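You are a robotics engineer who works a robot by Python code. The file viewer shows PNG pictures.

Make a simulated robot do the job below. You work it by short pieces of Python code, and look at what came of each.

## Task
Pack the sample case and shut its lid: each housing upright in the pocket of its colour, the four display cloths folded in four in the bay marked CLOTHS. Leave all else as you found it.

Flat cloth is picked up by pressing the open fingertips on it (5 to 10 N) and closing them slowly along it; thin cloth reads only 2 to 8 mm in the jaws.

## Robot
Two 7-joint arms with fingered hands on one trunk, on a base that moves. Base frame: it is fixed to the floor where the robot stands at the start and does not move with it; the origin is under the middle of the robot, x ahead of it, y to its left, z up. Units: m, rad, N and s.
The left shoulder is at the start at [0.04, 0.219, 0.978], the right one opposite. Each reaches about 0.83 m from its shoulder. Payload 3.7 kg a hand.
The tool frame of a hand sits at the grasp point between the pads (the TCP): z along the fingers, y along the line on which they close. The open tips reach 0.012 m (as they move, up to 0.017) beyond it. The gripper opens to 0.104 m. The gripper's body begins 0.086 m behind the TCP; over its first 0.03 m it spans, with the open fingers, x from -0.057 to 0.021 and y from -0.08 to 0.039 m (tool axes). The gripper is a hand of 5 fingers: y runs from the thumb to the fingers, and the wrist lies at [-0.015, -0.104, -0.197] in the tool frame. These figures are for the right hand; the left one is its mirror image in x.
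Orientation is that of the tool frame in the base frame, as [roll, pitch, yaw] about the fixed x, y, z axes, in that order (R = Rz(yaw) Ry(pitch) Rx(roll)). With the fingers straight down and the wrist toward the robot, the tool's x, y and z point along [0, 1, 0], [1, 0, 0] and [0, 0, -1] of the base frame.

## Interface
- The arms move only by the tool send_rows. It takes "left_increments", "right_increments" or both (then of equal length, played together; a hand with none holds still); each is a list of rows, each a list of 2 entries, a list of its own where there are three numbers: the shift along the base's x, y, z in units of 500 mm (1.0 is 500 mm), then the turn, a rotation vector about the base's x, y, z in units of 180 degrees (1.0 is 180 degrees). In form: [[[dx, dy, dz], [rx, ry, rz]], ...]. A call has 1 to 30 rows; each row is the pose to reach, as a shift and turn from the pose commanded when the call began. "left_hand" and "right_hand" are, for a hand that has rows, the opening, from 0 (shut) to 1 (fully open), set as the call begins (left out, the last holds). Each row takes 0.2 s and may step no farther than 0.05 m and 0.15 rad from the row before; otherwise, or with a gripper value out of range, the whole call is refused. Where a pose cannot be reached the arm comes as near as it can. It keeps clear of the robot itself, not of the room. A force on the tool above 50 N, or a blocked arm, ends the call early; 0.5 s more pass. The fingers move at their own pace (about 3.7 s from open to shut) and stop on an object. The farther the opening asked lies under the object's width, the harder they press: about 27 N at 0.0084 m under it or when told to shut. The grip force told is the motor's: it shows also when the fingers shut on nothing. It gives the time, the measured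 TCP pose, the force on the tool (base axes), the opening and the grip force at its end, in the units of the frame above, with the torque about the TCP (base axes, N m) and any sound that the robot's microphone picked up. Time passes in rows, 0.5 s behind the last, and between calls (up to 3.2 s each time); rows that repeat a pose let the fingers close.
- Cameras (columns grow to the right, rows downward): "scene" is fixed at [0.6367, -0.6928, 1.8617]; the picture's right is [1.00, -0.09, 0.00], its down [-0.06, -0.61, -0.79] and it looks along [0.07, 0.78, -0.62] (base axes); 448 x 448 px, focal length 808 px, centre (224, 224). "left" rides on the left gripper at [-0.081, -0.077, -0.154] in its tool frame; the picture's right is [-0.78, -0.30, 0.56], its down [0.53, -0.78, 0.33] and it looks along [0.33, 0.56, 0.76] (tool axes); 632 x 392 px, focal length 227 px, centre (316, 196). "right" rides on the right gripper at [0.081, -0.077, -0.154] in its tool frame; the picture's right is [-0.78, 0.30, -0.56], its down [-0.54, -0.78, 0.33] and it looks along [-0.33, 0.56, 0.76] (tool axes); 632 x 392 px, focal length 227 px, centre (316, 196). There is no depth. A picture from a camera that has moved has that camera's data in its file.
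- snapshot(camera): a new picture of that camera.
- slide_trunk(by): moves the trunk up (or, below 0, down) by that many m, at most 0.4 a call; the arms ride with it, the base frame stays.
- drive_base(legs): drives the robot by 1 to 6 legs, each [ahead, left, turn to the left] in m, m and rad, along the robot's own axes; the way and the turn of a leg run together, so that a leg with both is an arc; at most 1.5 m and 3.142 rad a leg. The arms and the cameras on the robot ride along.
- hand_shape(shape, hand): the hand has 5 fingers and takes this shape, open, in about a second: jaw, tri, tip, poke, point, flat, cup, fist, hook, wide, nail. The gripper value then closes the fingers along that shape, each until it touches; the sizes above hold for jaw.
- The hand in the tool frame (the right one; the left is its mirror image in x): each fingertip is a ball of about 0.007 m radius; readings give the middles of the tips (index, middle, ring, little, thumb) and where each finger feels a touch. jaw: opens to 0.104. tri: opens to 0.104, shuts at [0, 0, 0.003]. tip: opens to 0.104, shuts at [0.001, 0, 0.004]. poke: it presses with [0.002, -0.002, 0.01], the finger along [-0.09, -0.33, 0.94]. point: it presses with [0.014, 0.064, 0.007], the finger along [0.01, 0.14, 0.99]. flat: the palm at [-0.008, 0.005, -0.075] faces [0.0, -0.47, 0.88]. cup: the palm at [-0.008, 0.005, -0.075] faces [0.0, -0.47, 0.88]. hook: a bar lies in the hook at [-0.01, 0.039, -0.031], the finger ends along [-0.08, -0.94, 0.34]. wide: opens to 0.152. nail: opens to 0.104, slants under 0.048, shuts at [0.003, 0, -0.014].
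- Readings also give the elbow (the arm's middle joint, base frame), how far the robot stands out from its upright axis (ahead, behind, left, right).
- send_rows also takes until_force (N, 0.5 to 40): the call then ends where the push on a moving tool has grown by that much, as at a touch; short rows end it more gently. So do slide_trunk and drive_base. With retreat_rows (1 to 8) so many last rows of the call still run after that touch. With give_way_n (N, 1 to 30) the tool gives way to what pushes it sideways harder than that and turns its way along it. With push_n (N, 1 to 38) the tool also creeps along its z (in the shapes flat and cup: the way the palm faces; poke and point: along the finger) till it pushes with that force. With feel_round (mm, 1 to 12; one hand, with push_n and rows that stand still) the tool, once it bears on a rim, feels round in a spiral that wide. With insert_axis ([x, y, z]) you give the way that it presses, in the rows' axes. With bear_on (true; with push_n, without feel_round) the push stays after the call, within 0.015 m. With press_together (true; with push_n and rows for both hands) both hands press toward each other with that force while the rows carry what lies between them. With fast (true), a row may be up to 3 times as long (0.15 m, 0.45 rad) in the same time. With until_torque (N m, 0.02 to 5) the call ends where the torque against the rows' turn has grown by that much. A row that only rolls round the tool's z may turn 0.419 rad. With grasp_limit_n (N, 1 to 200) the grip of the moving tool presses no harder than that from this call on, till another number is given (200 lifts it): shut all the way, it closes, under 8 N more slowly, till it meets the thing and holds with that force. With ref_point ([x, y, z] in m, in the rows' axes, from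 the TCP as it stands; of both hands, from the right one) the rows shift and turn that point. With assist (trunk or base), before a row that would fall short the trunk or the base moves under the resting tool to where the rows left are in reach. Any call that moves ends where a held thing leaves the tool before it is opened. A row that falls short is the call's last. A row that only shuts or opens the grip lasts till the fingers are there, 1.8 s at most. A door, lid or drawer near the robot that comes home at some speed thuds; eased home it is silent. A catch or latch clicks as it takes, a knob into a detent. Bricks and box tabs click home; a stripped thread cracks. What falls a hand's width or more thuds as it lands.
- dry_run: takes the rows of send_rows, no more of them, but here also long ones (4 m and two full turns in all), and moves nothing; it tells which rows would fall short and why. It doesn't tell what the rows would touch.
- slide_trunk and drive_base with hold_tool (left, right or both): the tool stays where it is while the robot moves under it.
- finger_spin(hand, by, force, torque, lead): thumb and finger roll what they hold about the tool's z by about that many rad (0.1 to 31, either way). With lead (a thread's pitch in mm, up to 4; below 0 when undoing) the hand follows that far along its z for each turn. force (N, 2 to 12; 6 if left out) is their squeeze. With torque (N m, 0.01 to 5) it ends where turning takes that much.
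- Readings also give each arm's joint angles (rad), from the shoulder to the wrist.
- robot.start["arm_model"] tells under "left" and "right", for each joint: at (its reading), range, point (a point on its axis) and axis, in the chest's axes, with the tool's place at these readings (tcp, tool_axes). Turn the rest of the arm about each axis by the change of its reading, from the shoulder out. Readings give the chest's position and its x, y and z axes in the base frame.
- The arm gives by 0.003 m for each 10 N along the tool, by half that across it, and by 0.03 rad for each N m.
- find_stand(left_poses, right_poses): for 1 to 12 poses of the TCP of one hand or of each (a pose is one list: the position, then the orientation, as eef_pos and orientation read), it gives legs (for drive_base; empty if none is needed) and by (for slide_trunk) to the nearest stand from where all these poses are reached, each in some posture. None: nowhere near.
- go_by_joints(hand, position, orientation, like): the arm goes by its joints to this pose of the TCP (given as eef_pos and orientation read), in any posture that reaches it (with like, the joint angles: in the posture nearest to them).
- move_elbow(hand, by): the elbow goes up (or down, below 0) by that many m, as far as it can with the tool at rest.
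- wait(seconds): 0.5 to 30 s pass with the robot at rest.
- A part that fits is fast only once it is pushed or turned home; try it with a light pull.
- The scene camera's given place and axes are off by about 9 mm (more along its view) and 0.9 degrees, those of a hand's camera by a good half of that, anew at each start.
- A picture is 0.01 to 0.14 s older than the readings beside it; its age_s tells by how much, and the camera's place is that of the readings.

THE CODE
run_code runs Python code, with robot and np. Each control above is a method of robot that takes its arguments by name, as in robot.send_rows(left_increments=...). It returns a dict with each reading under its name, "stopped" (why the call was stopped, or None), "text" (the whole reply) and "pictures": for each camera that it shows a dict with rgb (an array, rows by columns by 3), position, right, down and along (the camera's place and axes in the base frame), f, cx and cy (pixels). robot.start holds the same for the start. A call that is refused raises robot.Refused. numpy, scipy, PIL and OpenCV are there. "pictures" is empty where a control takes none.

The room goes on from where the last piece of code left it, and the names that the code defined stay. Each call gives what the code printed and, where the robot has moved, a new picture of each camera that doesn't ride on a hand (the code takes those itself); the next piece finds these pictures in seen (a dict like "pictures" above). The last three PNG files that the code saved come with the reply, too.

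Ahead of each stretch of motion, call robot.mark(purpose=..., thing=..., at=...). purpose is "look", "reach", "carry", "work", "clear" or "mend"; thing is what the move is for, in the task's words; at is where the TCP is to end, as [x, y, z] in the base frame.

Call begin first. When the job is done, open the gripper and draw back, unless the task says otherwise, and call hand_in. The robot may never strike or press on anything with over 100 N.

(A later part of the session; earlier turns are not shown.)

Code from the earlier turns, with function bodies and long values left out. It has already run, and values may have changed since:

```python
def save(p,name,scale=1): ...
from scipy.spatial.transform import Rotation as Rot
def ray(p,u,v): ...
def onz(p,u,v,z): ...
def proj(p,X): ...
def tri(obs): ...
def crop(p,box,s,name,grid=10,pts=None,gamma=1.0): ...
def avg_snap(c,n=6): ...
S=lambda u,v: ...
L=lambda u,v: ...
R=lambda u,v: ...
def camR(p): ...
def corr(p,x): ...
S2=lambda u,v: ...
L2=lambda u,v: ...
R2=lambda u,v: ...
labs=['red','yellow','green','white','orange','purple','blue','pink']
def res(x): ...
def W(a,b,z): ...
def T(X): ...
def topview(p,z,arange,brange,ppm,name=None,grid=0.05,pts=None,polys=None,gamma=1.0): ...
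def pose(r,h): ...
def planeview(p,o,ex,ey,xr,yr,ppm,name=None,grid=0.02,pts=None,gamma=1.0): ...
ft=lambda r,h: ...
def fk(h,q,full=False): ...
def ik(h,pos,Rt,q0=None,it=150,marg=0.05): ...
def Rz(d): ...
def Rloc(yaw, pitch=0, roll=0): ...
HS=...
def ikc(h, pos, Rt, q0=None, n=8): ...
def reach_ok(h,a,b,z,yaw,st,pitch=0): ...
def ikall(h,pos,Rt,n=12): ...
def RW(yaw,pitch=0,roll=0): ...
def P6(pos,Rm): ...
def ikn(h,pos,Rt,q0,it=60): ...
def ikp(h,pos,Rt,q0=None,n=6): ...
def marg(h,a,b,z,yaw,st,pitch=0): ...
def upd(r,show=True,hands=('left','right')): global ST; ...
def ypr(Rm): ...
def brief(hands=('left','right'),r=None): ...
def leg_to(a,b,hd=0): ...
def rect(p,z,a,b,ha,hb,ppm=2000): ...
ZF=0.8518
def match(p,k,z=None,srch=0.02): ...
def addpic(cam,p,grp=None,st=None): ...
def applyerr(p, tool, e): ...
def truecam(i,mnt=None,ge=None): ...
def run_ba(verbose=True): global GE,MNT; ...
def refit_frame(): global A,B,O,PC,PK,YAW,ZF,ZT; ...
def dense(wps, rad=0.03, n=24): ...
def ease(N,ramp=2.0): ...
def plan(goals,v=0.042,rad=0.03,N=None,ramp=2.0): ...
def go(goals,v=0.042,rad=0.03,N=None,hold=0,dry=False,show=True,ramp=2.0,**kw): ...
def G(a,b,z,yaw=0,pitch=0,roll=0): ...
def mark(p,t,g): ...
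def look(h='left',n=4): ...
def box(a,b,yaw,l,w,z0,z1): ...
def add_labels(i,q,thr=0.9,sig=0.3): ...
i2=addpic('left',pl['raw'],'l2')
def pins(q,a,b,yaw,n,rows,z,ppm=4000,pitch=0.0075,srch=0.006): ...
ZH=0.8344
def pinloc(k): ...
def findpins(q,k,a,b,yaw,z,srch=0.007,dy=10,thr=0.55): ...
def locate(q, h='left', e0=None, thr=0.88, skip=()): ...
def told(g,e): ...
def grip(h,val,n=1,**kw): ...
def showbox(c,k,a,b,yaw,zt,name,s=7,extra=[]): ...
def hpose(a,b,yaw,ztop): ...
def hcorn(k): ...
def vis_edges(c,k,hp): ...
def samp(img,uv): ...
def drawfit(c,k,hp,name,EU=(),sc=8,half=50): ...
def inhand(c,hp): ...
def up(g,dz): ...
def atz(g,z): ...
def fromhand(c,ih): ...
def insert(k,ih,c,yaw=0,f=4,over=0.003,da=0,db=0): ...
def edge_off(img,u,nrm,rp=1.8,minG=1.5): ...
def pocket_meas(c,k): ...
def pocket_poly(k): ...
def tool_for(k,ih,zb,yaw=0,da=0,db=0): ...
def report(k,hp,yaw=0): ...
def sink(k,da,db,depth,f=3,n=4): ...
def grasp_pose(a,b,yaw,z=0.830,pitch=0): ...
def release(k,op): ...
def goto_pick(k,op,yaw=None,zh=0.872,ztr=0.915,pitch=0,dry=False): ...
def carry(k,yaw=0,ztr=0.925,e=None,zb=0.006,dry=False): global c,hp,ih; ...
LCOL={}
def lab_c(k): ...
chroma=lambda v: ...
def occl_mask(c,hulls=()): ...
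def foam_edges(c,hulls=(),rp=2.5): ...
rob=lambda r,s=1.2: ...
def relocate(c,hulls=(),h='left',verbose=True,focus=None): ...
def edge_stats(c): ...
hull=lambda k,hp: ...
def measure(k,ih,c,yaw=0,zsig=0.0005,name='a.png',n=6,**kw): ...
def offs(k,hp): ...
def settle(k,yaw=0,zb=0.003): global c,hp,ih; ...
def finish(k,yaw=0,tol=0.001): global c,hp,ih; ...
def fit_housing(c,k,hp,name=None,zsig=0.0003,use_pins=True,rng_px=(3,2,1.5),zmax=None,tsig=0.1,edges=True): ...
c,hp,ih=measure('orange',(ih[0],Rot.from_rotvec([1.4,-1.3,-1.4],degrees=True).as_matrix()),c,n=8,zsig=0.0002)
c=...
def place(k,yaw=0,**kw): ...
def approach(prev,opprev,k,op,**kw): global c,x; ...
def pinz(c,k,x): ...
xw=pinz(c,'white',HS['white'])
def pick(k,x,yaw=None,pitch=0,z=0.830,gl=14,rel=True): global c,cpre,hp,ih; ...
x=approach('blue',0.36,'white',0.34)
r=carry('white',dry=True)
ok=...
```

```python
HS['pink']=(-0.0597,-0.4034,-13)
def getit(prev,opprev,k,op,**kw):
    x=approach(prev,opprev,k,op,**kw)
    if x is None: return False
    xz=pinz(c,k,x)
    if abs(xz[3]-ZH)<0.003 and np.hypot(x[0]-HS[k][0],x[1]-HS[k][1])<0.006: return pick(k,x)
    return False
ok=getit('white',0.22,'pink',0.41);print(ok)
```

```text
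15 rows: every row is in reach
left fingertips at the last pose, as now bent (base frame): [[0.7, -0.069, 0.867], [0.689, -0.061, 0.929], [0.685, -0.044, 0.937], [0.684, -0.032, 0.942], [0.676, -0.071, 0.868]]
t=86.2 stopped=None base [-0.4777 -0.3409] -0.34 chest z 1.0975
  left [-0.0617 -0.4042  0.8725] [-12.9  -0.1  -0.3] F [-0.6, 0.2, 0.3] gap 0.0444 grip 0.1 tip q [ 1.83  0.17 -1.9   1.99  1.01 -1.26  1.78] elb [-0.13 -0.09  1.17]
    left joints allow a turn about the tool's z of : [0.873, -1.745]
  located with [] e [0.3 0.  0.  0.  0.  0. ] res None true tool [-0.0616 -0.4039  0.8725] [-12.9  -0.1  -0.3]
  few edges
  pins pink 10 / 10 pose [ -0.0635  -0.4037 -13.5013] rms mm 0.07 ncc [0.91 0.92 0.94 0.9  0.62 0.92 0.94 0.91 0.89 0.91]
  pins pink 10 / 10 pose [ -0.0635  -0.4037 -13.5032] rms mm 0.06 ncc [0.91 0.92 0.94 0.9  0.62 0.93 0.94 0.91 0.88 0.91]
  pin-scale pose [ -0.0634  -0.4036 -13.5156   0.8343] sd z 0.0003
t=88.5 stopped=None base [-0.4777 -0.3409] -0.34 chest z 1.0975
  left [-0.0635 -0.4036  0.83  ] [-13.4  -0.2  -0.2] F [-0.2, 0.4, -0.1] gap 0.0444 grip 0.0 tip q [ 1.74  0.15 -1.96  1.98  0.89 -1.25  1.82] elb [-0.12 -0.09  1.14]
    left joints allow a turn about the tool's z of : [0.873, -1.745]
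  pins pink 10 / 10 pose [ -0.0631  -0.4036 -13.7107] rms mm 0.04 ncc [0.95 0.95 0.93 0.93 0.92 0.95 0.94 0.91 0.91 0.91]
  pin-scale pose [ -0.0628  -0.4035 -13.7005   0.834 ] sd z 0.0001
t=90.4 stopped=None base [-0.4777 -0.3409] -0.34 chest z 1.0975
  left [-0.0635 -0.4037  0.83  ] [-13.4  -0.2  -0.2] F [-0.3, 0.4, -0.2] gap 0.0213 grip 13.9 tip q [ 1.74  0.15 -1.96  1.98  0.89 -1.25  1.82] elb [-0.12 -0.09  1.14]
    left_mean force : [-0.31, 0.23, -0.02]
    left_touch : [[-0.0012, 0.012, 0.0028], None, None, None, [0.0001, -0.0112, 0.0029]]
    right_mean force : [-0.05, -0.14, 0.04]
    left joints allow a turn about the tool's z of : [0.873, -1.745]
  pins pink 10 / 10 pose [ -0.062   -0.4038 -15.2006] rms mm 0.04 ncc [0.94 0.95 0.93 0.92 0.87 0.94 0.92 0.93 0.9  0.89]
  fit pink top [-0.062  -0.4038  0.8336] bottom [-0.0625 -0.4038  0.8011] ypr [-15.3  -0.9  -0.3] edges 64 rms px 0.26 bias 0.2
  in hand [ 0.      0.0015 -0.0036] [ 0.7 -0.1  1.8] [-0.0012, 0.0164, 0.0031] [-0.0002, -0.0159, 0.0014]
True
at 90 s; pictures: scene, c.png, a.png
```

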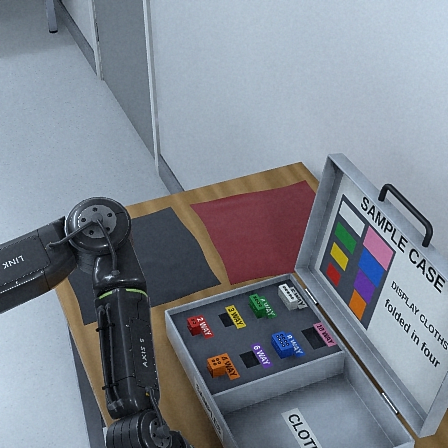

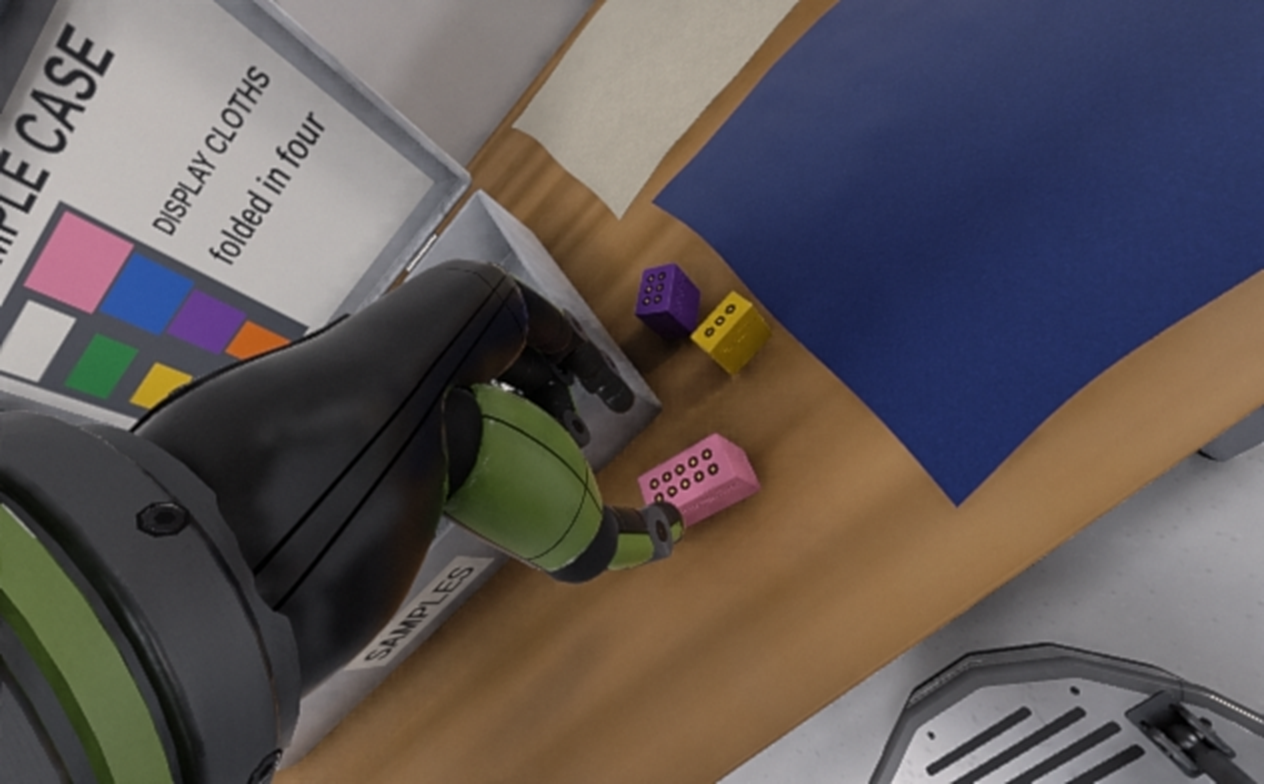

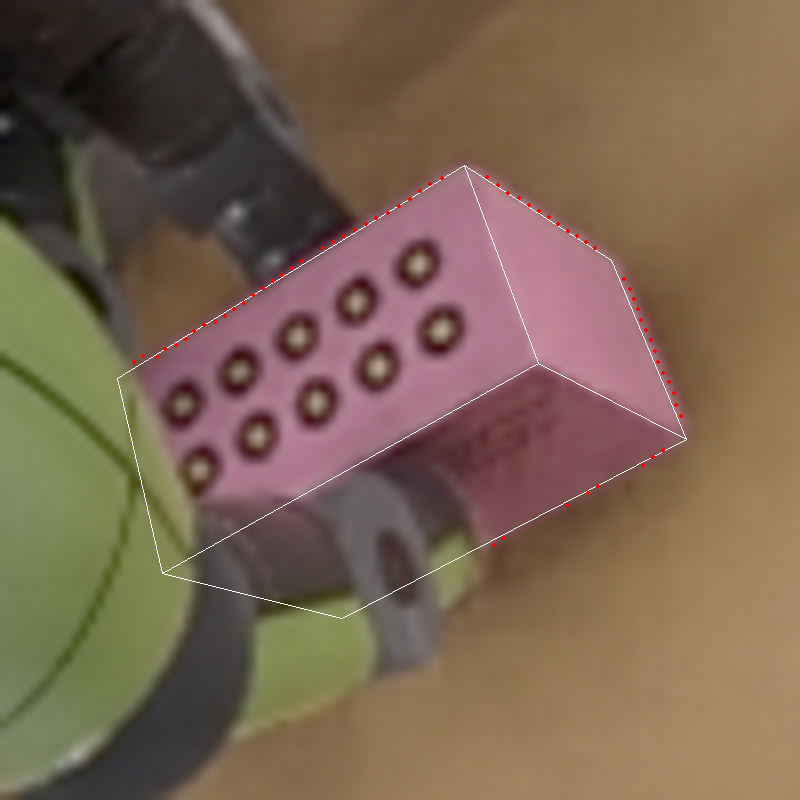

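```python
xy=pinz(cpre,'yellow',(-0.0135,-0.4655,4));xp=pinz(cpre,'purple',(0.037,-0.453,47))
EP=np.array([2.3,2.2,0.2,-3,2,2])/1000
carry('pink')
crop(c,(200,60,632,392),3,'b.png',pts=[e[1] for e in c['E']],gamma=0.7)
```

```text
pins yellow 3 / 3 pose [-0.0139 -0.4658  3.805 ] rms mm 0.04 ncc [0.9  0.93 0.86]
  pin-scale pose [-0.0126 -0.4659  3.8086  0.8331] sd z 0.0003
  pins purple 6 / 6 pose [ 3.56000e-02 -4.53500e-01  4.42962e+01] rms mm 0.1 ncc [0.85 0.69 0.8  0.77 0.84 0.75]
  pin-scale pose [ 3.75000e-02 -4.53500e-01  4.45161e+01  8.33100e-01] sd z 0.0006
t=94.1 stopped=None base [-0.4777 -0.3409] -0.34 chest z 1.0982
  left [ 0.2093 -0.1563  0.8851] [1.7 0.8 0.1] F [0.0, 0.1, -0.8] gap 0.0209 grip 13.8 tip q [ 1.72  0.48 -1.93  1.15  1.32 -0.88  0.87] elb [-0.15  0.01  1.14]
    left_touch : [[-0.0012, 0.0111, 0.0027], None, None, None, [-0.0014, -0.0112, 0.0025]]
    left joints allow a turn about the tool's z of : [1.047, -1.222]
  goal [ 0.2086 -0.1564  0.8851] [ 1.9  0.5 -0.1]
  located with [] e [ 2.3  2.2  0.2 -3.   2.   2. ] res None true tool [ 0.2115 -0.1539  0.8849] [1.6 1.  0.2]
  edges 24 rms 0.11 e [ 2.2  2.2  0.2 -2.9  2.   2.5] true tool [ 0.2115 -0.154   0.8849] [1.6 0.9 0.2]
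  pins pink 10 / 10 pose [ 0.2126 -0.1544  1.4548] rms mm 0.05 ncc [0.94 0.93 0.94 0.93 0.84 0.94 0.93 0.93 0.92 0.93]
  fit pink top [ 0.2122 -0.1548  0.8893] bottom [ 0.2121 -0.155   0.8568] ypr [ 1.3 -0.2 -0.4] edges 72 rms px 0.26 bias 0.19
  >> bottom off pocket mm: a -0.1 b -1.1  above foam 6.7  yaw 1.3 pitch -0.2 roll -0.4
  in hand [-0.0008  0.0008 -0.0044] [ 1.1 -0.7  0.3]
at 94 s; pictures: scene, a.png, b.png
```

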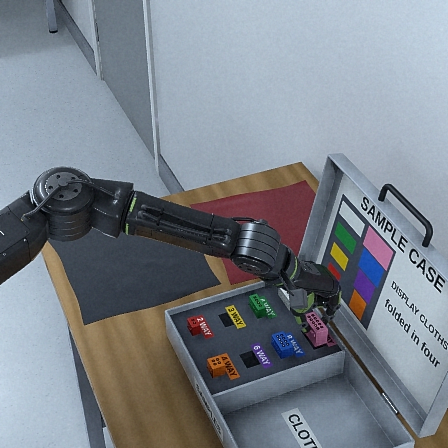

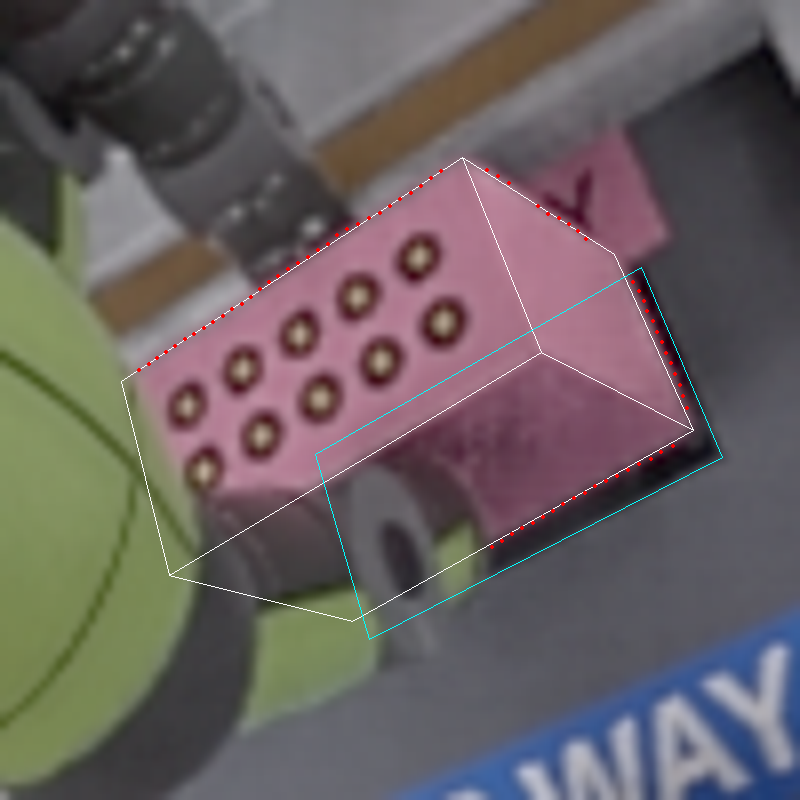

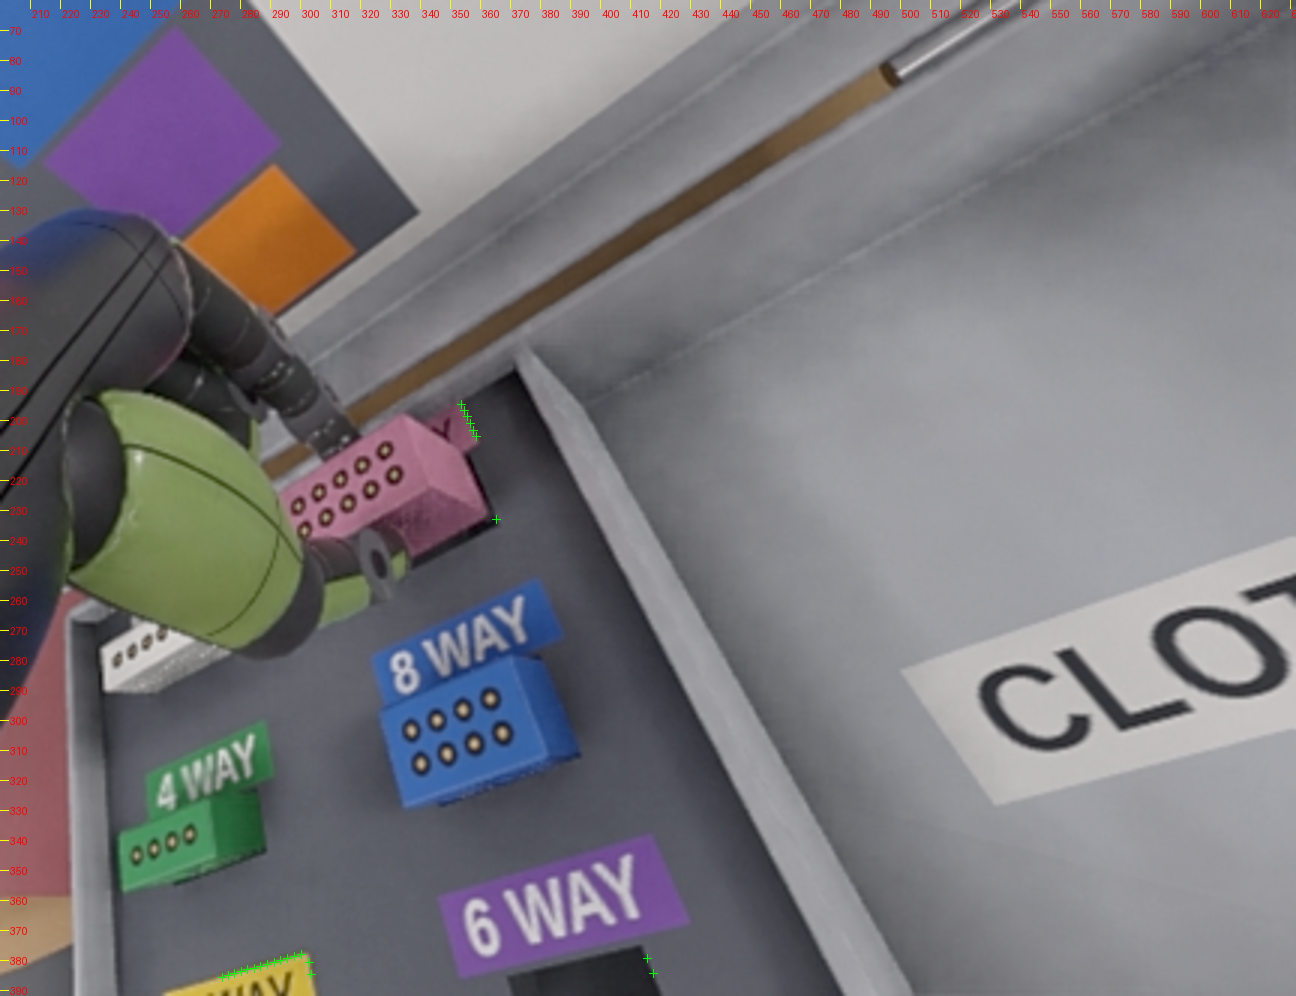

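```python
q=truecam(i2)
for k in labs:
    a,b=lab_c(k);LCOL[k]=np.median(np.concatenate([rect(q,ZF,a,b+s*0.026,0.005,0.001)[0].reshape(-1,3) for s in(-1,1)]),0)
c,hp,ih=measure('pink',ih,c,zsig=0.0002)
settle('pink');ok=finish('pink');print(ok)
```

```text
located with [] e [ 2.2  2.2  0.2 -2.9  2.   2.5] res None true tool [ 0.2115 -0.154   0.8849] [1.6 0.9 0.2]
  edges 109 rms 0.23 e [ 2.   2.5 -0.3 -2.3  2.   1.7] true tool [ 0.2118 -0.1542  0.8854] [1.6 0.9 0.2]
  pins pink 10 / 10 pose [ 0.2125 -0.155   1.4929] rms mm 0.05 ncc [0.94 0.93 0.94 0.92 0.84 0.93 0.93 0.93 0.93 0.92]
  fit pink top [ 0.2124 -0.155   0.8899] bottom [ 0.2123 -0.1553  0.8574] ypr [ 1.3 -0.2 -0.5] edges 71 rms px 0.25 bias 0.18
  >> bottom off pocket mm: a 0.2 b -1.4  above foam 7.3  yaw 1.3 pitch -0.2 roll -0.5
  in hand [-0.0008  0.0007 -0.0045] [ 1.1 -0.8  0.4]
t=94.9 stopped=None base [-0.4777 -0.3409] -0.34 chest z 1.0981
  left [ 0.2088 -0.1546  0.8804] [0.8 1.  0.6] F [-0.2, 0.4, -0.6] gap 0.0209 grip 14.4 tip q [ 1.72  0.49 -1.93  1.15  1.31 -0.87  0.86] elb [-0.15  0.01  1.13]
    left_touch : [[-0.0007, 0.0114, 0.0027], None, None, None, [-0.0008, -0.0115, 0.0035]]
    left joints allow a turn about the tool's z of : [1.047, -1.222]
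  goal [ 0.2091 -0.1551  0.8808] [0.5 1.  0.6]
  located with [] e [ 2.   2.5 -0.3 -2.3  2.   1.7] res None true tool [ 0.2113 -0.1526  0.8808] [0.7 1.1 0.7]
  edges 101 rms 0.24 e [ 2.3  2.1 -0.5 -1.9  1.8  1.2] true tool [ 0.2109 -0.1523  0.881 ] [0.7 1.1 0.7]
  pins pink 10 / 10 pose [ 0.2121 -0.1534  0.2802] rms mm 0.05 ncc [0.94 0.94 0.94 0.93 0.84 0.93 0.93 0.93 0.93 0.92]
  fit pink top [ 0.212  -0.1535  0.8856] bottom [ 0.212  -0.1536  0.8531] ypr [ 0.2  0.1 -0.2] edges 73 rms px 0.21 bias 0.3
  >> bottom off pocket mm: a -0.1 b 0.4  above foam 3.0  yaw 0.2 pitch 0.1 roll -0.2
  in hand [-0.0011  0.0012 -0.0046] [ 1.  -0.9  0.4]
t=96.7 stopped=stopped in row 5 (left hand): the force on the tool changed by as much as was asked; the commanded pose now lies on the row's line, as far along as the tool got base [-0.4777 -0.3409] -0.34 chest z 1.0981
  left [ 0.2088 -0.1559  0.8655] [0.8 0.9 0.6] F [-0.5, 0.8, 1.0] gap 0.0209 grip 14.2 tip q [ 1.69  0.48 -1.93  1.14  1.28 -0.85  0.88] elb [-0.15  0.01  1.13]
    left_touch : [[-0.0008, 0.012, 0.0029], None, None, None, [-0.0008, -0.0112, 0.0027]]
    left joints allow a turn about the tool's z of : [1.047, -1.222]
    stopped in row 5 (left hand) : the force on the tool changed by as much as was asked; the commanded pose now lies on the row's line, as far along as the tool got
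  went down 0.0149
  sunk 0.0119
  located with [] e [ 2.3  2.1 -0.5 -1.9  1.8  1.2] res None true tool [ 0.2109 -0.1536  0.8661] [0.7 1.  0.7]
True
at 97 s; pictures: scene, a.png, b.png
```

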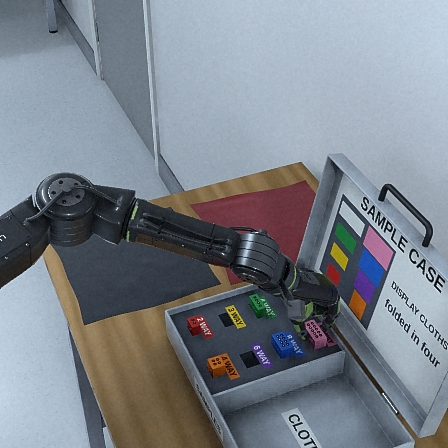

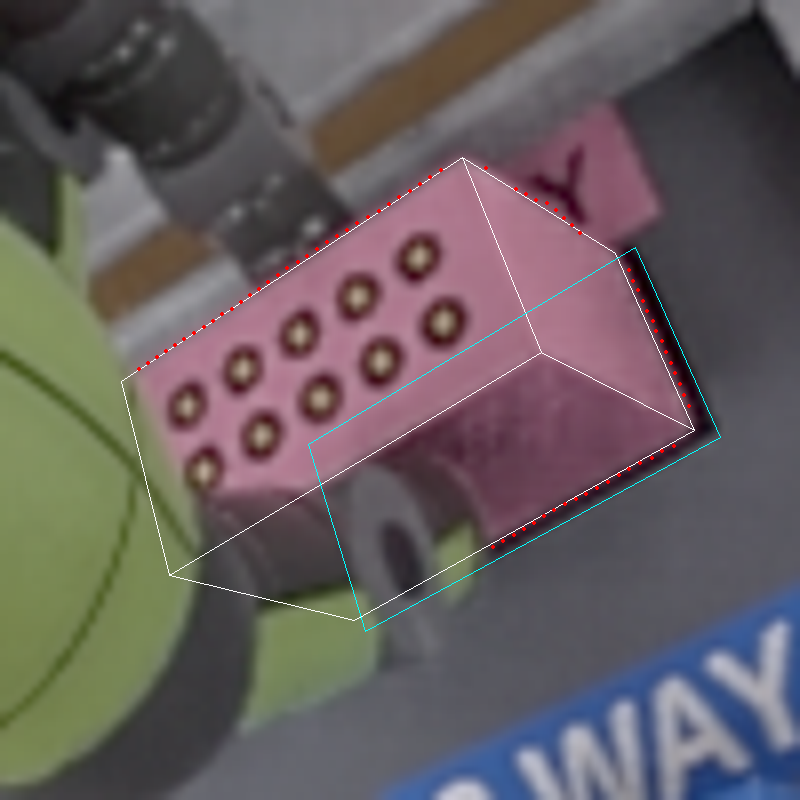

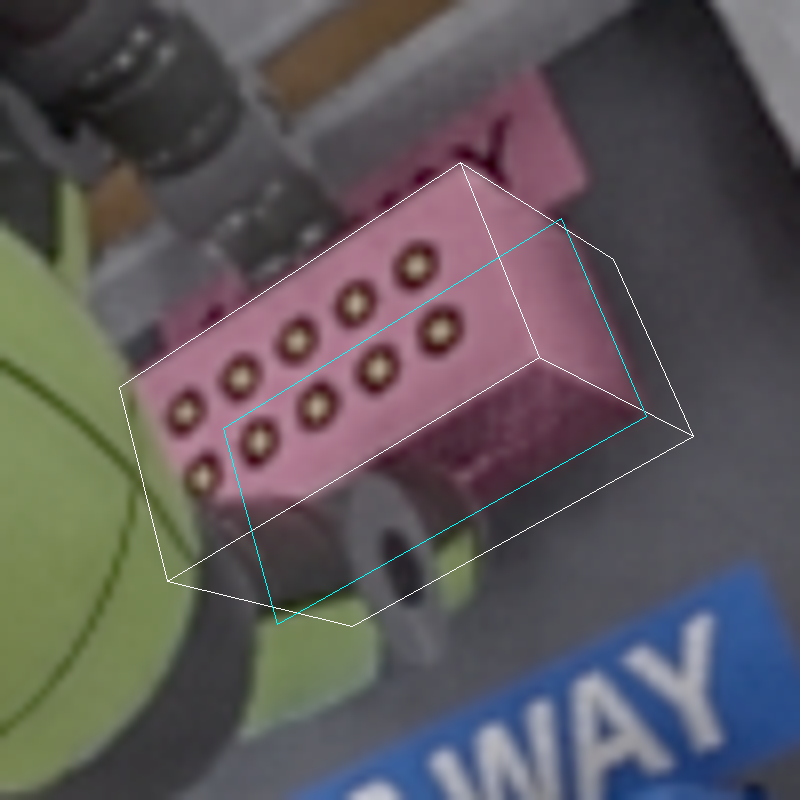

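```python
HS['yellow']=(-0.0125,-0.4658,3.8);HS['purple']=(0.0375,-0.4535,44.5)
c['e']=np.array([0.3,2.5,0,0,0,0])/1000*0
ok=getit('pink',0.29,'yellow',0.32);print(ok)
```

```text
13 rows: every row is in reach
left fingertips at the last pose, as now bent (base frame): [[0.771, -0.107, 0.869], [0.75, -0.105, 0.931], [0.743, -0.09, 0.938], [0.737, -0.08, 0.942], [0.741, -0.119, 0.869]]
t=101.1 stopped=None base [-0.4777 -0.3409] -0.34 chest z 1.0976
  left [-0.0135 -0.465   0.8722] [ 3.5 -0.1  0.1] F [0.1, 0.2, -0.3] gap 0.0345 grip 0.0 tip q [ 1.66 -0.07 -1.75  1.58  1.02 -1.5   1.78] elb [-0.12 -0.17  1.12]
    left joints allow a turn about the tool's z of : [2.793, -1.047]
  located with [] e [0.3 0.  0.  0.  0.  0. ] res None true tool [-0.0135 -0.4647  0.8722] [ 3.5 -0.1  0.1]
  few edges
  pins yellow 3 / 3 pose [-0.0142 -0.4667  3.7684] rms mm 0.01 ncc [0.94 0.94 0.88]
  pins yellow 3 / 3 pose [-0.0142 -0.4666  3.7724] rms mm 0.01 ncc [0.94 0.94 0.89]
  pin-scale pose [-0.0144 -0.4668  3.7696  0.8347] sd z 0.0005
t=103.3 stopped=None base [-0.4777 -0.3409] -0.34 chest z 1.0984
  left [-0.0137 -0.466   0.8298] [ 3.5 -0.2  0.1] F [-0.3, 0.1, 0.0] gap 0.0345 grip 0.1 tip q [ 1.44 -0.06 -1.66  1.56  0.8  -1.58  1.72] elb [-0.12 -0.16  1.06]
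    left joints allow a turn about the tool's z of : [2.793, -0.873]
  pins yellow 3 / 3 pose [-0.0138 -0.4666  4.1205] rms mm 0.02 ncc [0.93 0.95 0.9 ]
  pin-scale pose [-0.0139 -0.4667  4.1249  0.8346] sd z 0.0004
t=105.2 stopped=None base [-0.4777 -0.3409] -0.34 chest z 1.0984
  left [-0.014  -0.4655  0.8297] [ 3.9 -0.2  0.1] F [-0.3, 0.4, -0.3] gap 0.0121 grip 14.0 tip q [ 1.44 -0.06 -1.66  1.56  0.8  -1.58  1.73] elb [-0.12 -0.16  1.06]
    left_mean force : [-0.33, 0.27, -0.11]
    left_touch : [[-0.0012, 0.007, 0.0041], None, None, None, [-0.0004, -0.0081, 0.0025]]
    right_mean force : [-0.28, -0.21, 0.09]
    left joints allow a turn about the tool's z of : [2.793, -0.873]
  pins yellow 3 / 3 pose [-0.0136 -0.4665  2.3451] rms mm 0.02 ncc [0.93 0.93 0.89]
  fit yellow top [-0.0136 -0.4665  0.8336] bottom [-0.0135 -0.4668  0.8011] ypr [ 2.1  0.2 -0.5] edges 11 rms px 0.05 bias 0.0
  in hand [-0.0013  0.0003 -0.0039] [-0.4 -0.6  1.8] [-0.0017, 0.0108, 0.0041] [-0.0003, -0.014, 0.0023]
True
at 105 s; pictures: scene, c.png, a.png
```

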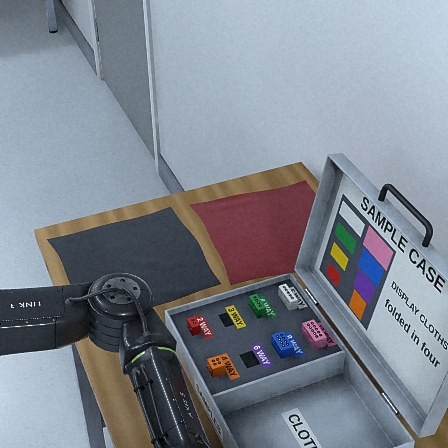

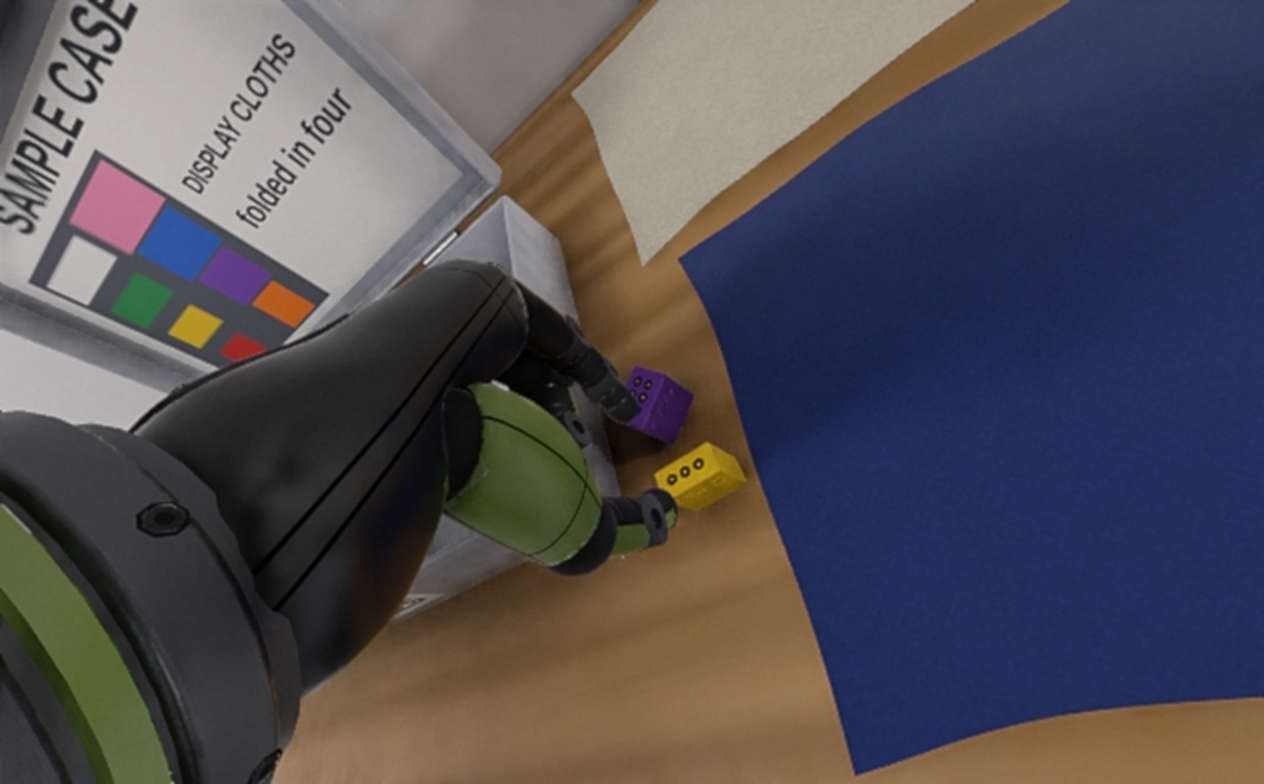

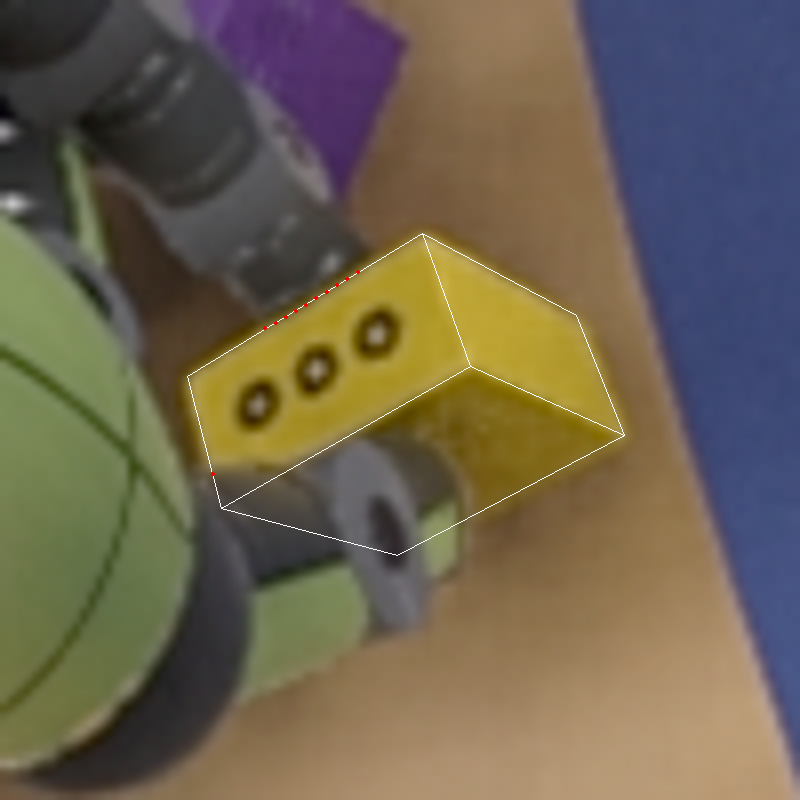

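```python
EP=np.array([1.2,0.2,0.1,-2.4,2.5,-0.3])/1000
ih=(ih[0],Rot.from_rotvec([1.5,-0.8,1.2],degrees=True).as_matrix())
ok=place('yellow');print(ok)
```

```text
t=109.3 stopped=None base [-0.4777 -0.3409] -0.34 chest z 1.0984
  left [ 0.0914 -0.0528  0.8848] [1.1 1.5 0.8] F [-0.3, 0.3, -0.2] gap 0.0117 grip 13.4 tip q [ 1.51  1.02 -1.55  1.75  1.02 -1.08  0.88] elb [-0.25  0.14  1.09]
    left_touch : [[-0.0002, 0.0078, 0.004], None, None, None, [-0.0007, -0.0076, 0.0027]]
    left joints allow a turn about the tool's z of : [2.269, -2.618]
  goal [ 0.0915 -0.0539  0.8848] [1.2 1.4 0.6]
  located with ['purple'] e [ 1.5  1.2 -0.3 -2.5  2.4 -0.7] res 0.01 true tool [ 0.0926 -0.0513  0.8851] [1.2 1.7 0.9]
  edges 197 rms 0.19 e [ 1.5  1.6 -0.4 -2.9  2.3  1.1] true tool [ 0.093  -0.0512  0.8853] [1.1 1.7 0.9]
  pins yellow 3 / 3 pose [ 0.0931 -0.053   0.164 ] rms mm 0.02 ncc [0.94 0.96 0.94]
  fit yellow top [ 0.0929 -0.0532  0.8894] bottom [ 0.0931 -0.0535  0.8569] ypr [ 0.   0.3 -0.6] edges 54 rms px 0.19 bias 0.19
  >> bottom off pocket mm: a 1.1 b 0.5  above foam 6.8  yaw 0.0 pitch 0.3 roll -0.6
  in hand [-0.0019  0.     -0.0042] [ 1.4 -1.5  1. ]
t=110.2 stopped=None base [-0.4777 -0.3409] -0.34 chest z 1.0984
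  left [ 0.0903 -0.0547  0.8815] [1.1 1.5 0.8] F [-0.5, 0.2, -0.3] gap 0.0117 grip 13.8 tip q [ 1.5   1.02 -1.55  1.75  1.01 -1.08  0.89] elb [-0.25  0.14  1.09]
    left_touch : [[-0.0014, 0.0072, 0.0037], None, None, None, [-0.0009, -0.0081, 0.0029]]
    left joints allow a turn about the tool's z of : [2.269, -2.618]
  goal [ 0.0905 -0.0535  0.881 ] [1.1 1.3 1.4]
  located with ['purple'] e [ 1.6  1.1 -0.2 -2.9  2.4  1.3] res 0.01 true tool [ 0.0913 -0.0531  0.8817] [1.1 1.7 0.9]
  edges 182 rms 0.19 e [ 1.6  1.5 -0.1 -3.2  2.2  1.5] true tool [ 0.0917 -0.0531  0.8817] [1.1 1.7 0.9]
  pins yellow 3 / 3 pose [ 0.0921 -0.0549  0.1081] rms mm 0.01 ncc [0.94 0.96 0.95]
  fit yellow top [ 0.0921 -0.0549  0.8858] bottom [ 0.0922 -0.0551  0.8533] ypr [-0.   0.2 -0.3] edges 53 rms px 0.14 bias 0.19
  >> bottom off pocket mm: a 0.2 b -1.1  above foam 3.2  yaw -0.0 pitch 0.2 roll -0.3
  in hand [-0.0017  0.0005 -0.0042] [ 1.5 -1.3  1.1]
NOT CENTRED
False
at 110 s; pictures: scene, a.png
```

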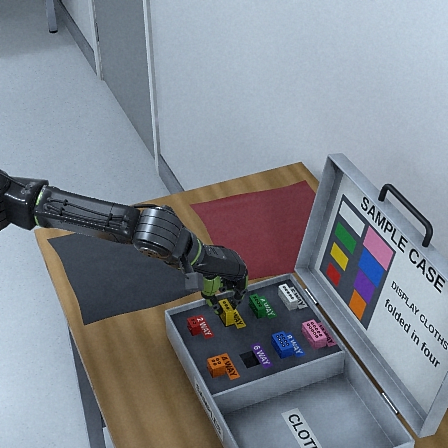

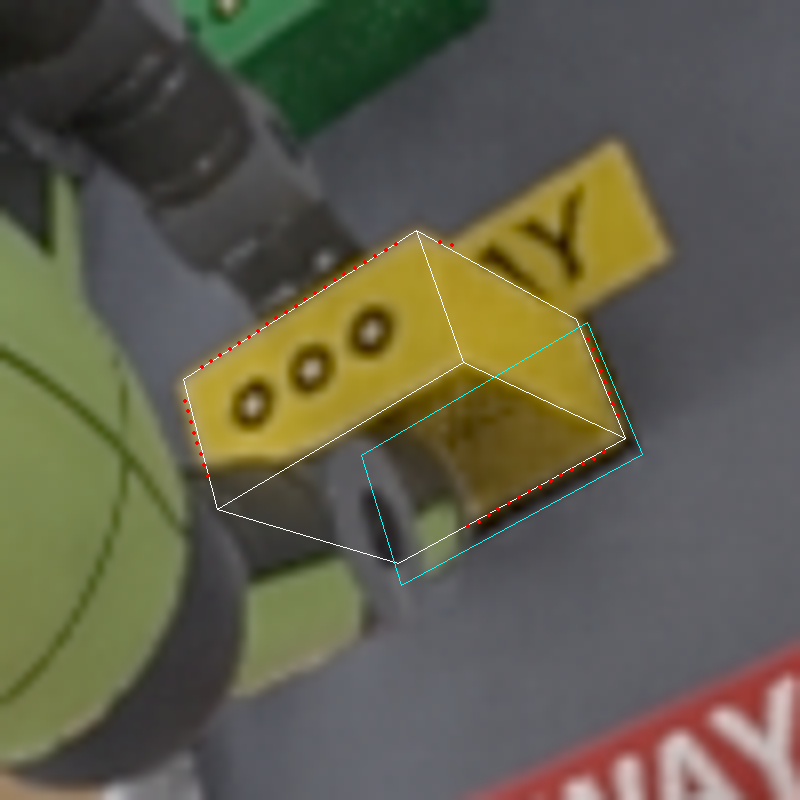

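```python
ok=finish('yellow',tol=0.0013);print(ok)
```

```text
t=112.0 stopped=stopped in row 5 (left hand): the force on the tool changed by as much as was asked; the commanded pose now lies on the row's line, as far along as the tool got base [-0.4777 -0.3409] -0.34 chest z 1.0984
  left [ 0.0903 -0.0532  0.8656] [1.1 1.5 0.8] F [-0.6, 0.4, 0.8] gap 0.0119 grip 13.9 tip q [ 1.47  1.02 -1.55  1.74  0.98 -1.05  0.9 ] elb [-0.25  0.14  1.08]
    left_touch : [[-0.001, 0.0069, 0.004], None, None, None, [-0.0012, -0.008, 0.0027]]
    left joints allow a turn about the tool's z of : [2.269, -2.618]
    stopped in row 5 (left hand) : the force on the tool changed by as much as was asked; the commanded pose now lies on the row's line, as far along as the tool got
  went down 0.0159
  sunk 0.0127
  located with ['purple'] e [ 1.6  1.1  0.1 -3.2  2.3  1.6] res 0.0 true tool [ 0.0914 -0.0516  0.8656] [1.  1.7 0.9]
True
at 112 s; pictures: scene, b.png
```

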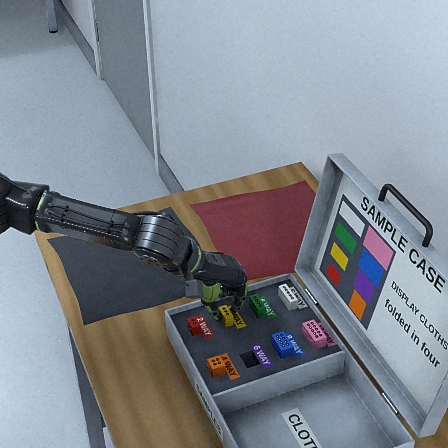

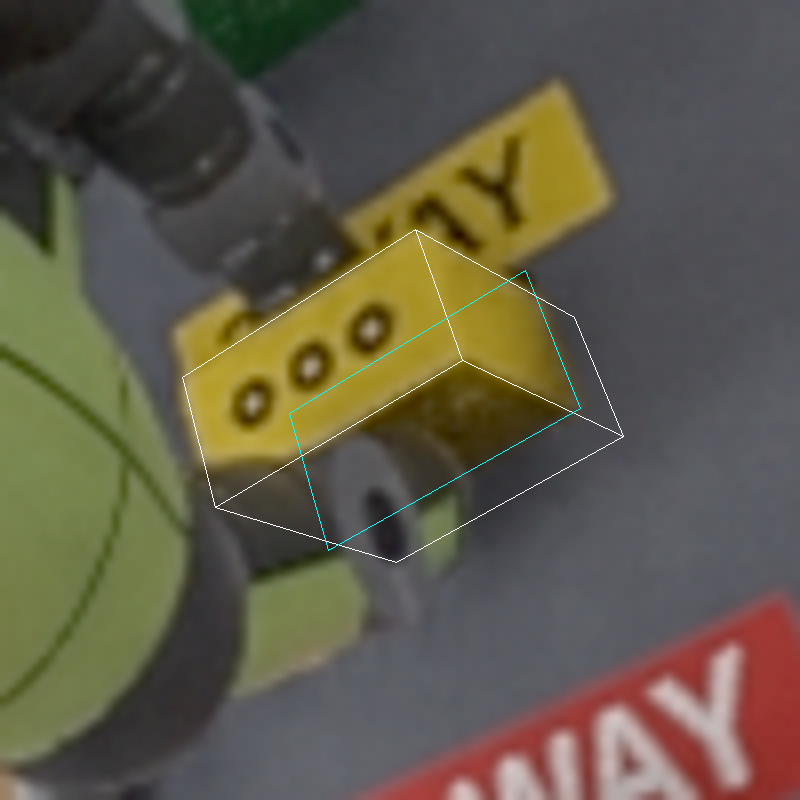

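```python
c['e']=np.zeros(6)
x=approach('yellow',0.26,'purple',0.45,yaw=-45.5,zh=0.878)
if x is not None: xz=pinz(c,'purple',x)
```

```text
14 rows: every row is in reach
left fingertips at the last pose, as now bent (base frame): [[0.81, -0.092, 0.874], [0.802, -0.078, 0.937], [0.809, -0.062, 0.944], [0.814, -0.051, 0.948], [0.789, -0.081, 0.875]]
t=116.8 stopped=None base [-0.4777 -0.3409] -0.34 chest z 1.0984
  left [ 0.0373 -0.453   0.8782] [-45.8  -0.4   0.4] F [0.0, 0.5, -0.8] gap 0.0462 grip 0.0 tip q [ 1.49  0.17 -1.54  1.49  1.14 -1.04  0.61] elb [-0.12 -0.09  1.08]
    left joints allow a turn about the tool's z of : [1.396, -1.745]
  located with [] e [0.3 0.  0.  0.  0.  0. ] res None true tool [ 0.0375 -0.4527  0.8782] [-45.8  -0.4   0.4]
  few edges
  pins purple 6 / 6 pose [ 3.73000e-02 -4.55100e-01  4.43152e+01] rms mm 0.05 ncc [0.84 0.85 0.88 0.93 0.8  0.85]
  pins purple 6 / 6 pose [ 3.730e-02 -4.551e-01  4.430e+01] rms mm 0.04 ncc [0.83 0.84 0.88 0.93 0.8  0.85]
  pin-scale pose [ 3.7200e-02 -4.5510e-01  4.4348e+01  8.3460e-01] sd z 0.0005
at 117 s; pictures: scene, c.png
```

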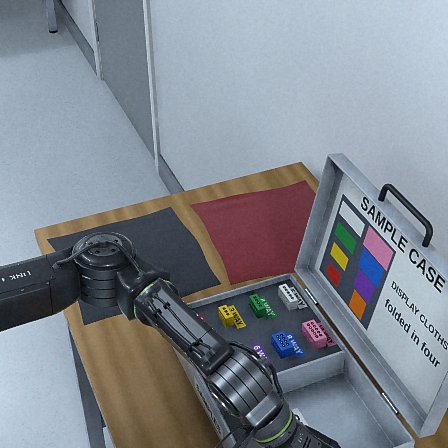

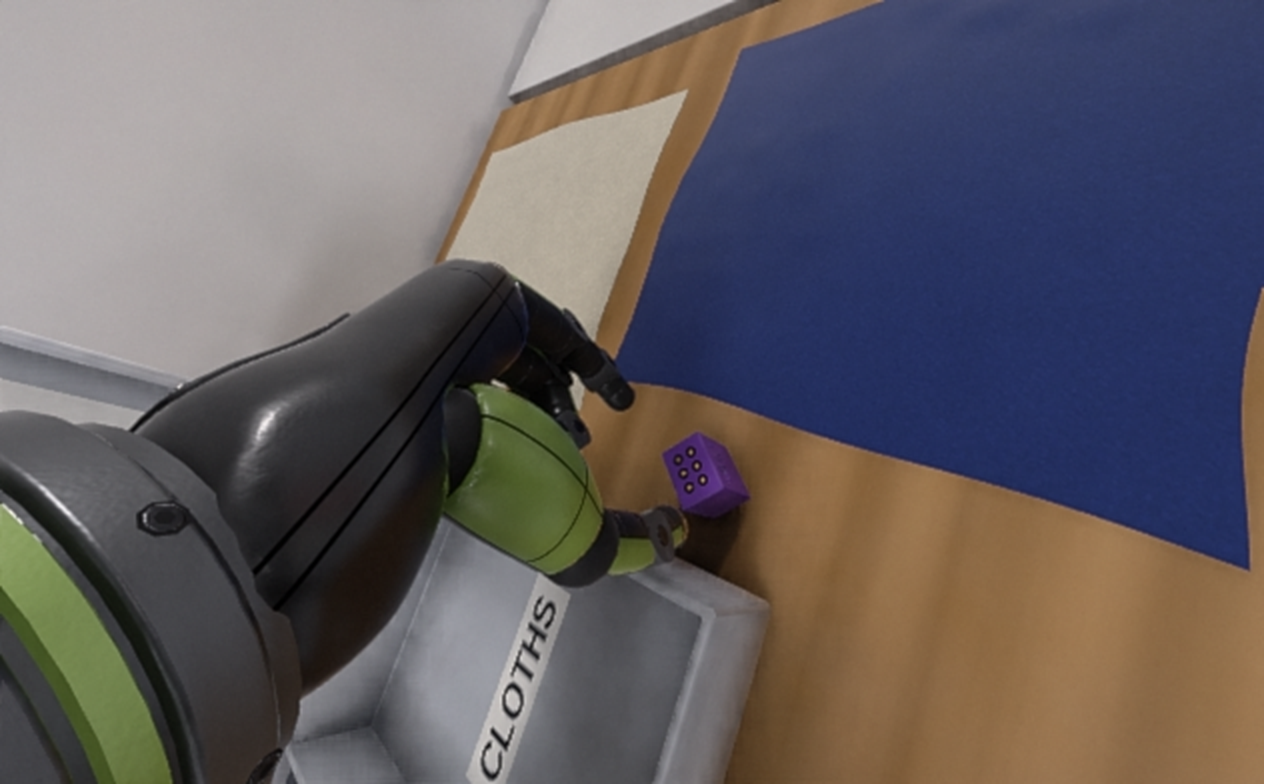

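```python
ok=pick('purple',x,yaw=x[2]-90,z=0.8305);print(ok)
if ok: carry('purple',dry=True)
```

```text
t=119.2 stopped=None base [-0.4777 -0.3409] -0.34 chest z 1.0987
  left [ 0.0379 -0.4547  0.8303] [-45.8   0.1   0.1] F [-0.4, 0.0, -0.4] gap 0.0462 grip 0.0 tip q [ 1.42  0.17 -1.59  1.47  1.05 -0.96  0.64] elb [-0.12 -0.09  1.05]
    left joints allow a turn about the tool's z of : [1.396, -1.745]
  pins purple 6 / 6 pose [ 3.7400e-02 -4.5550e-01  4.4772e+01] rms mm 0.04 ncc [0.9  0.88 0.9  0.81 0.85 0.92]
  pin-scale pose [ 3.77000e-02 -4.55500e-01  4.47872e+01  8.34000e-01] sd z 0.0003
t=120.9 stopped=None base [-0.4777 -0.3409] -0.34 chest z 1.0987
  left [ 0.0378 -0.4549  0.8304] [-45.8   0.2   0.1] F [-0.3, 0.1, -0.6] gap 0.0264 grip 13.6 tip q [ 1.42  0.17 -1.59  1.47  1.05 -0.96  0.64] elb [-0.12 -0.09  1.05]
    left_mean force : [-0.34, 0.05, -0.41]
    left_touch : [[0.0001, 0.0138, 0.0034], None, None, None, [0.0, -0.018, 0.0031]]
    right_mean force : [-0.15, -0.14, -0.05]
    left joints allow a turn about the tool's z of : [1.396, -1.745]
  pins purple 6 / 6 pose [ 3.71000e-02 -4.54500e-01  4.46798e+01] rms mm 0.06 ncc [0.87 0.9  0.86 0.81 0.87 0.92]
  fit purple top [ 0.037  -0.4545  0.8336] bottom [ 0.0371 -0.455   0.8011] ypr [44.4 -0.4 -0.6] edges 71 rms px 0.26 bias -0.01
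  in hand [-0.0006 -0.0007 -0.0032] [  0.1  -0.8 -90.2] [0.0005, 0.0179, 0.004] [-0.0007, -0.0233, 0.0029]
True
14 rows: every row is in reach
left fingertips at the last pose, as now bent (base frame): [[0.768, 0.198, 0.881], [0.769, 0.221, 0.94], [0.784, 0.229, 0.947], [0.795, 0.232, 0.953], [0.756, 0.237, 0.883]]
at 121 s; pictures: scene, a.png
```

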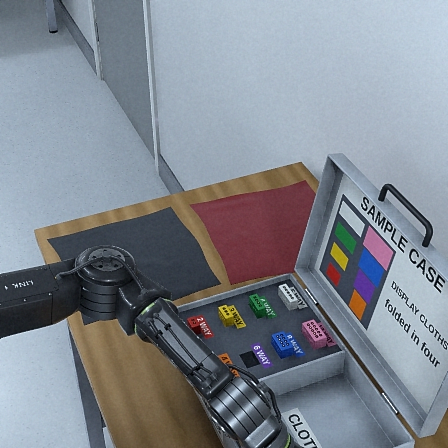

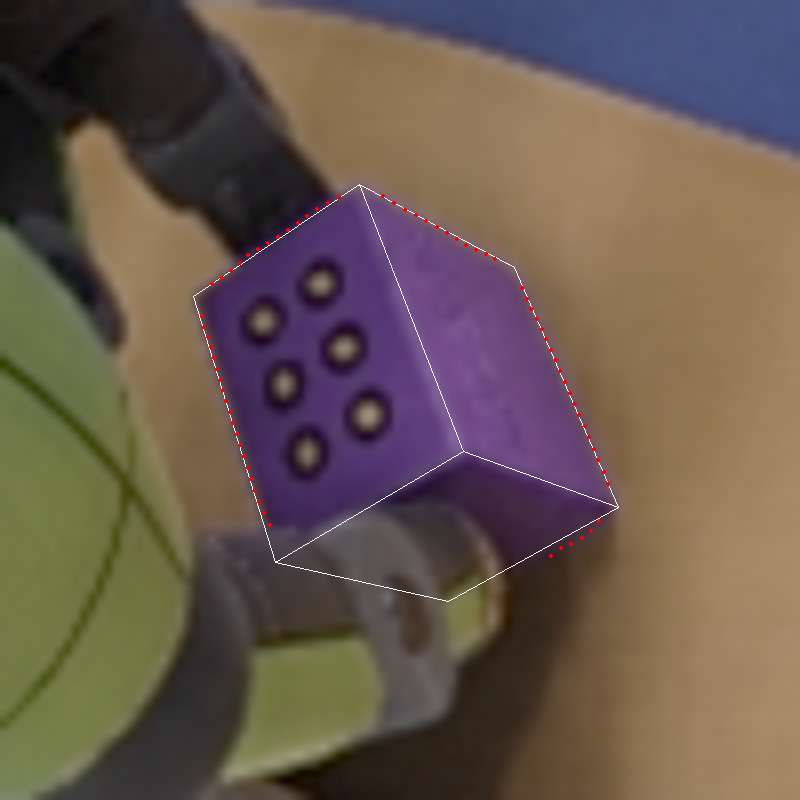

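```python
EP=np.array([0.5,-2.0,0.3,0.5,0,0])/1000
carry('purple')
crop(c,(200,60,632,392),3,'b.png',pts=[e[1] for e in c['E']],gamma=0.7)
```

```text
t=124.3 stopped=None base [-0.4777 -0.3409] -0.34 chest z 1.0988
  left [ 0.0918 -0.1557  0.8855] [-89.9  -0.6   0.1] F [-0.3, 0.4, -0.5] gap 0.0262 grip 13.5 tip q [ 1.38  0.63 -1.24  1.09  1.91 -1.42 -1.16] elb [-0.17  0.05  1.06]
    left_touch : [[0.0001, 0.0136, 0.0039], None, None, None, [0.0, -0.0183, 0.0034]]
    left joints allow a turn about the tool's z of : [0.698, -4.014]
  goal [ 0.0922 -0.1566  0.8857] [-90.2  -0.4   0.6]
  located with [] e [ 0.5 -2.   0.3  0.5  0.   0. ] res None true tool [ 0.0923 -0.1537  0.8852] [-89.9  -0.6   0.1]
  edges 119 rms 0.15 e [ 1.9 -3.3  0.6  1.5  0.7  2.6] true tool [ 0.0937 -0.1524  0.885 ] [-90.1  -0.7   0.2]
  pins purple 6 / 6 pose [ 0.0933 -0.152   0.0816] rms mm 0.04 ncc [0.88 0.87 0.87 0.8  0.89 0.93]
  fit purple top [ 0.0931 -0.1518  0.8885] bottom [ 0.0928 -0.1513  0.856 ] ypr [ 0.3 -0.4  0.9] edges 77 rms px 0.24 bias 0.06
  >> bottom off pocket mm: a 0.7 b 2.6  above foam 5.9  yaw 0.3 pitch -0.4 roll 0.9
  in hand [-0.0006 -0.0006 -0.0036] [  0.6  -0.3 -90.4]
at 124 s; pictures: scene, a.png, b.png
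```

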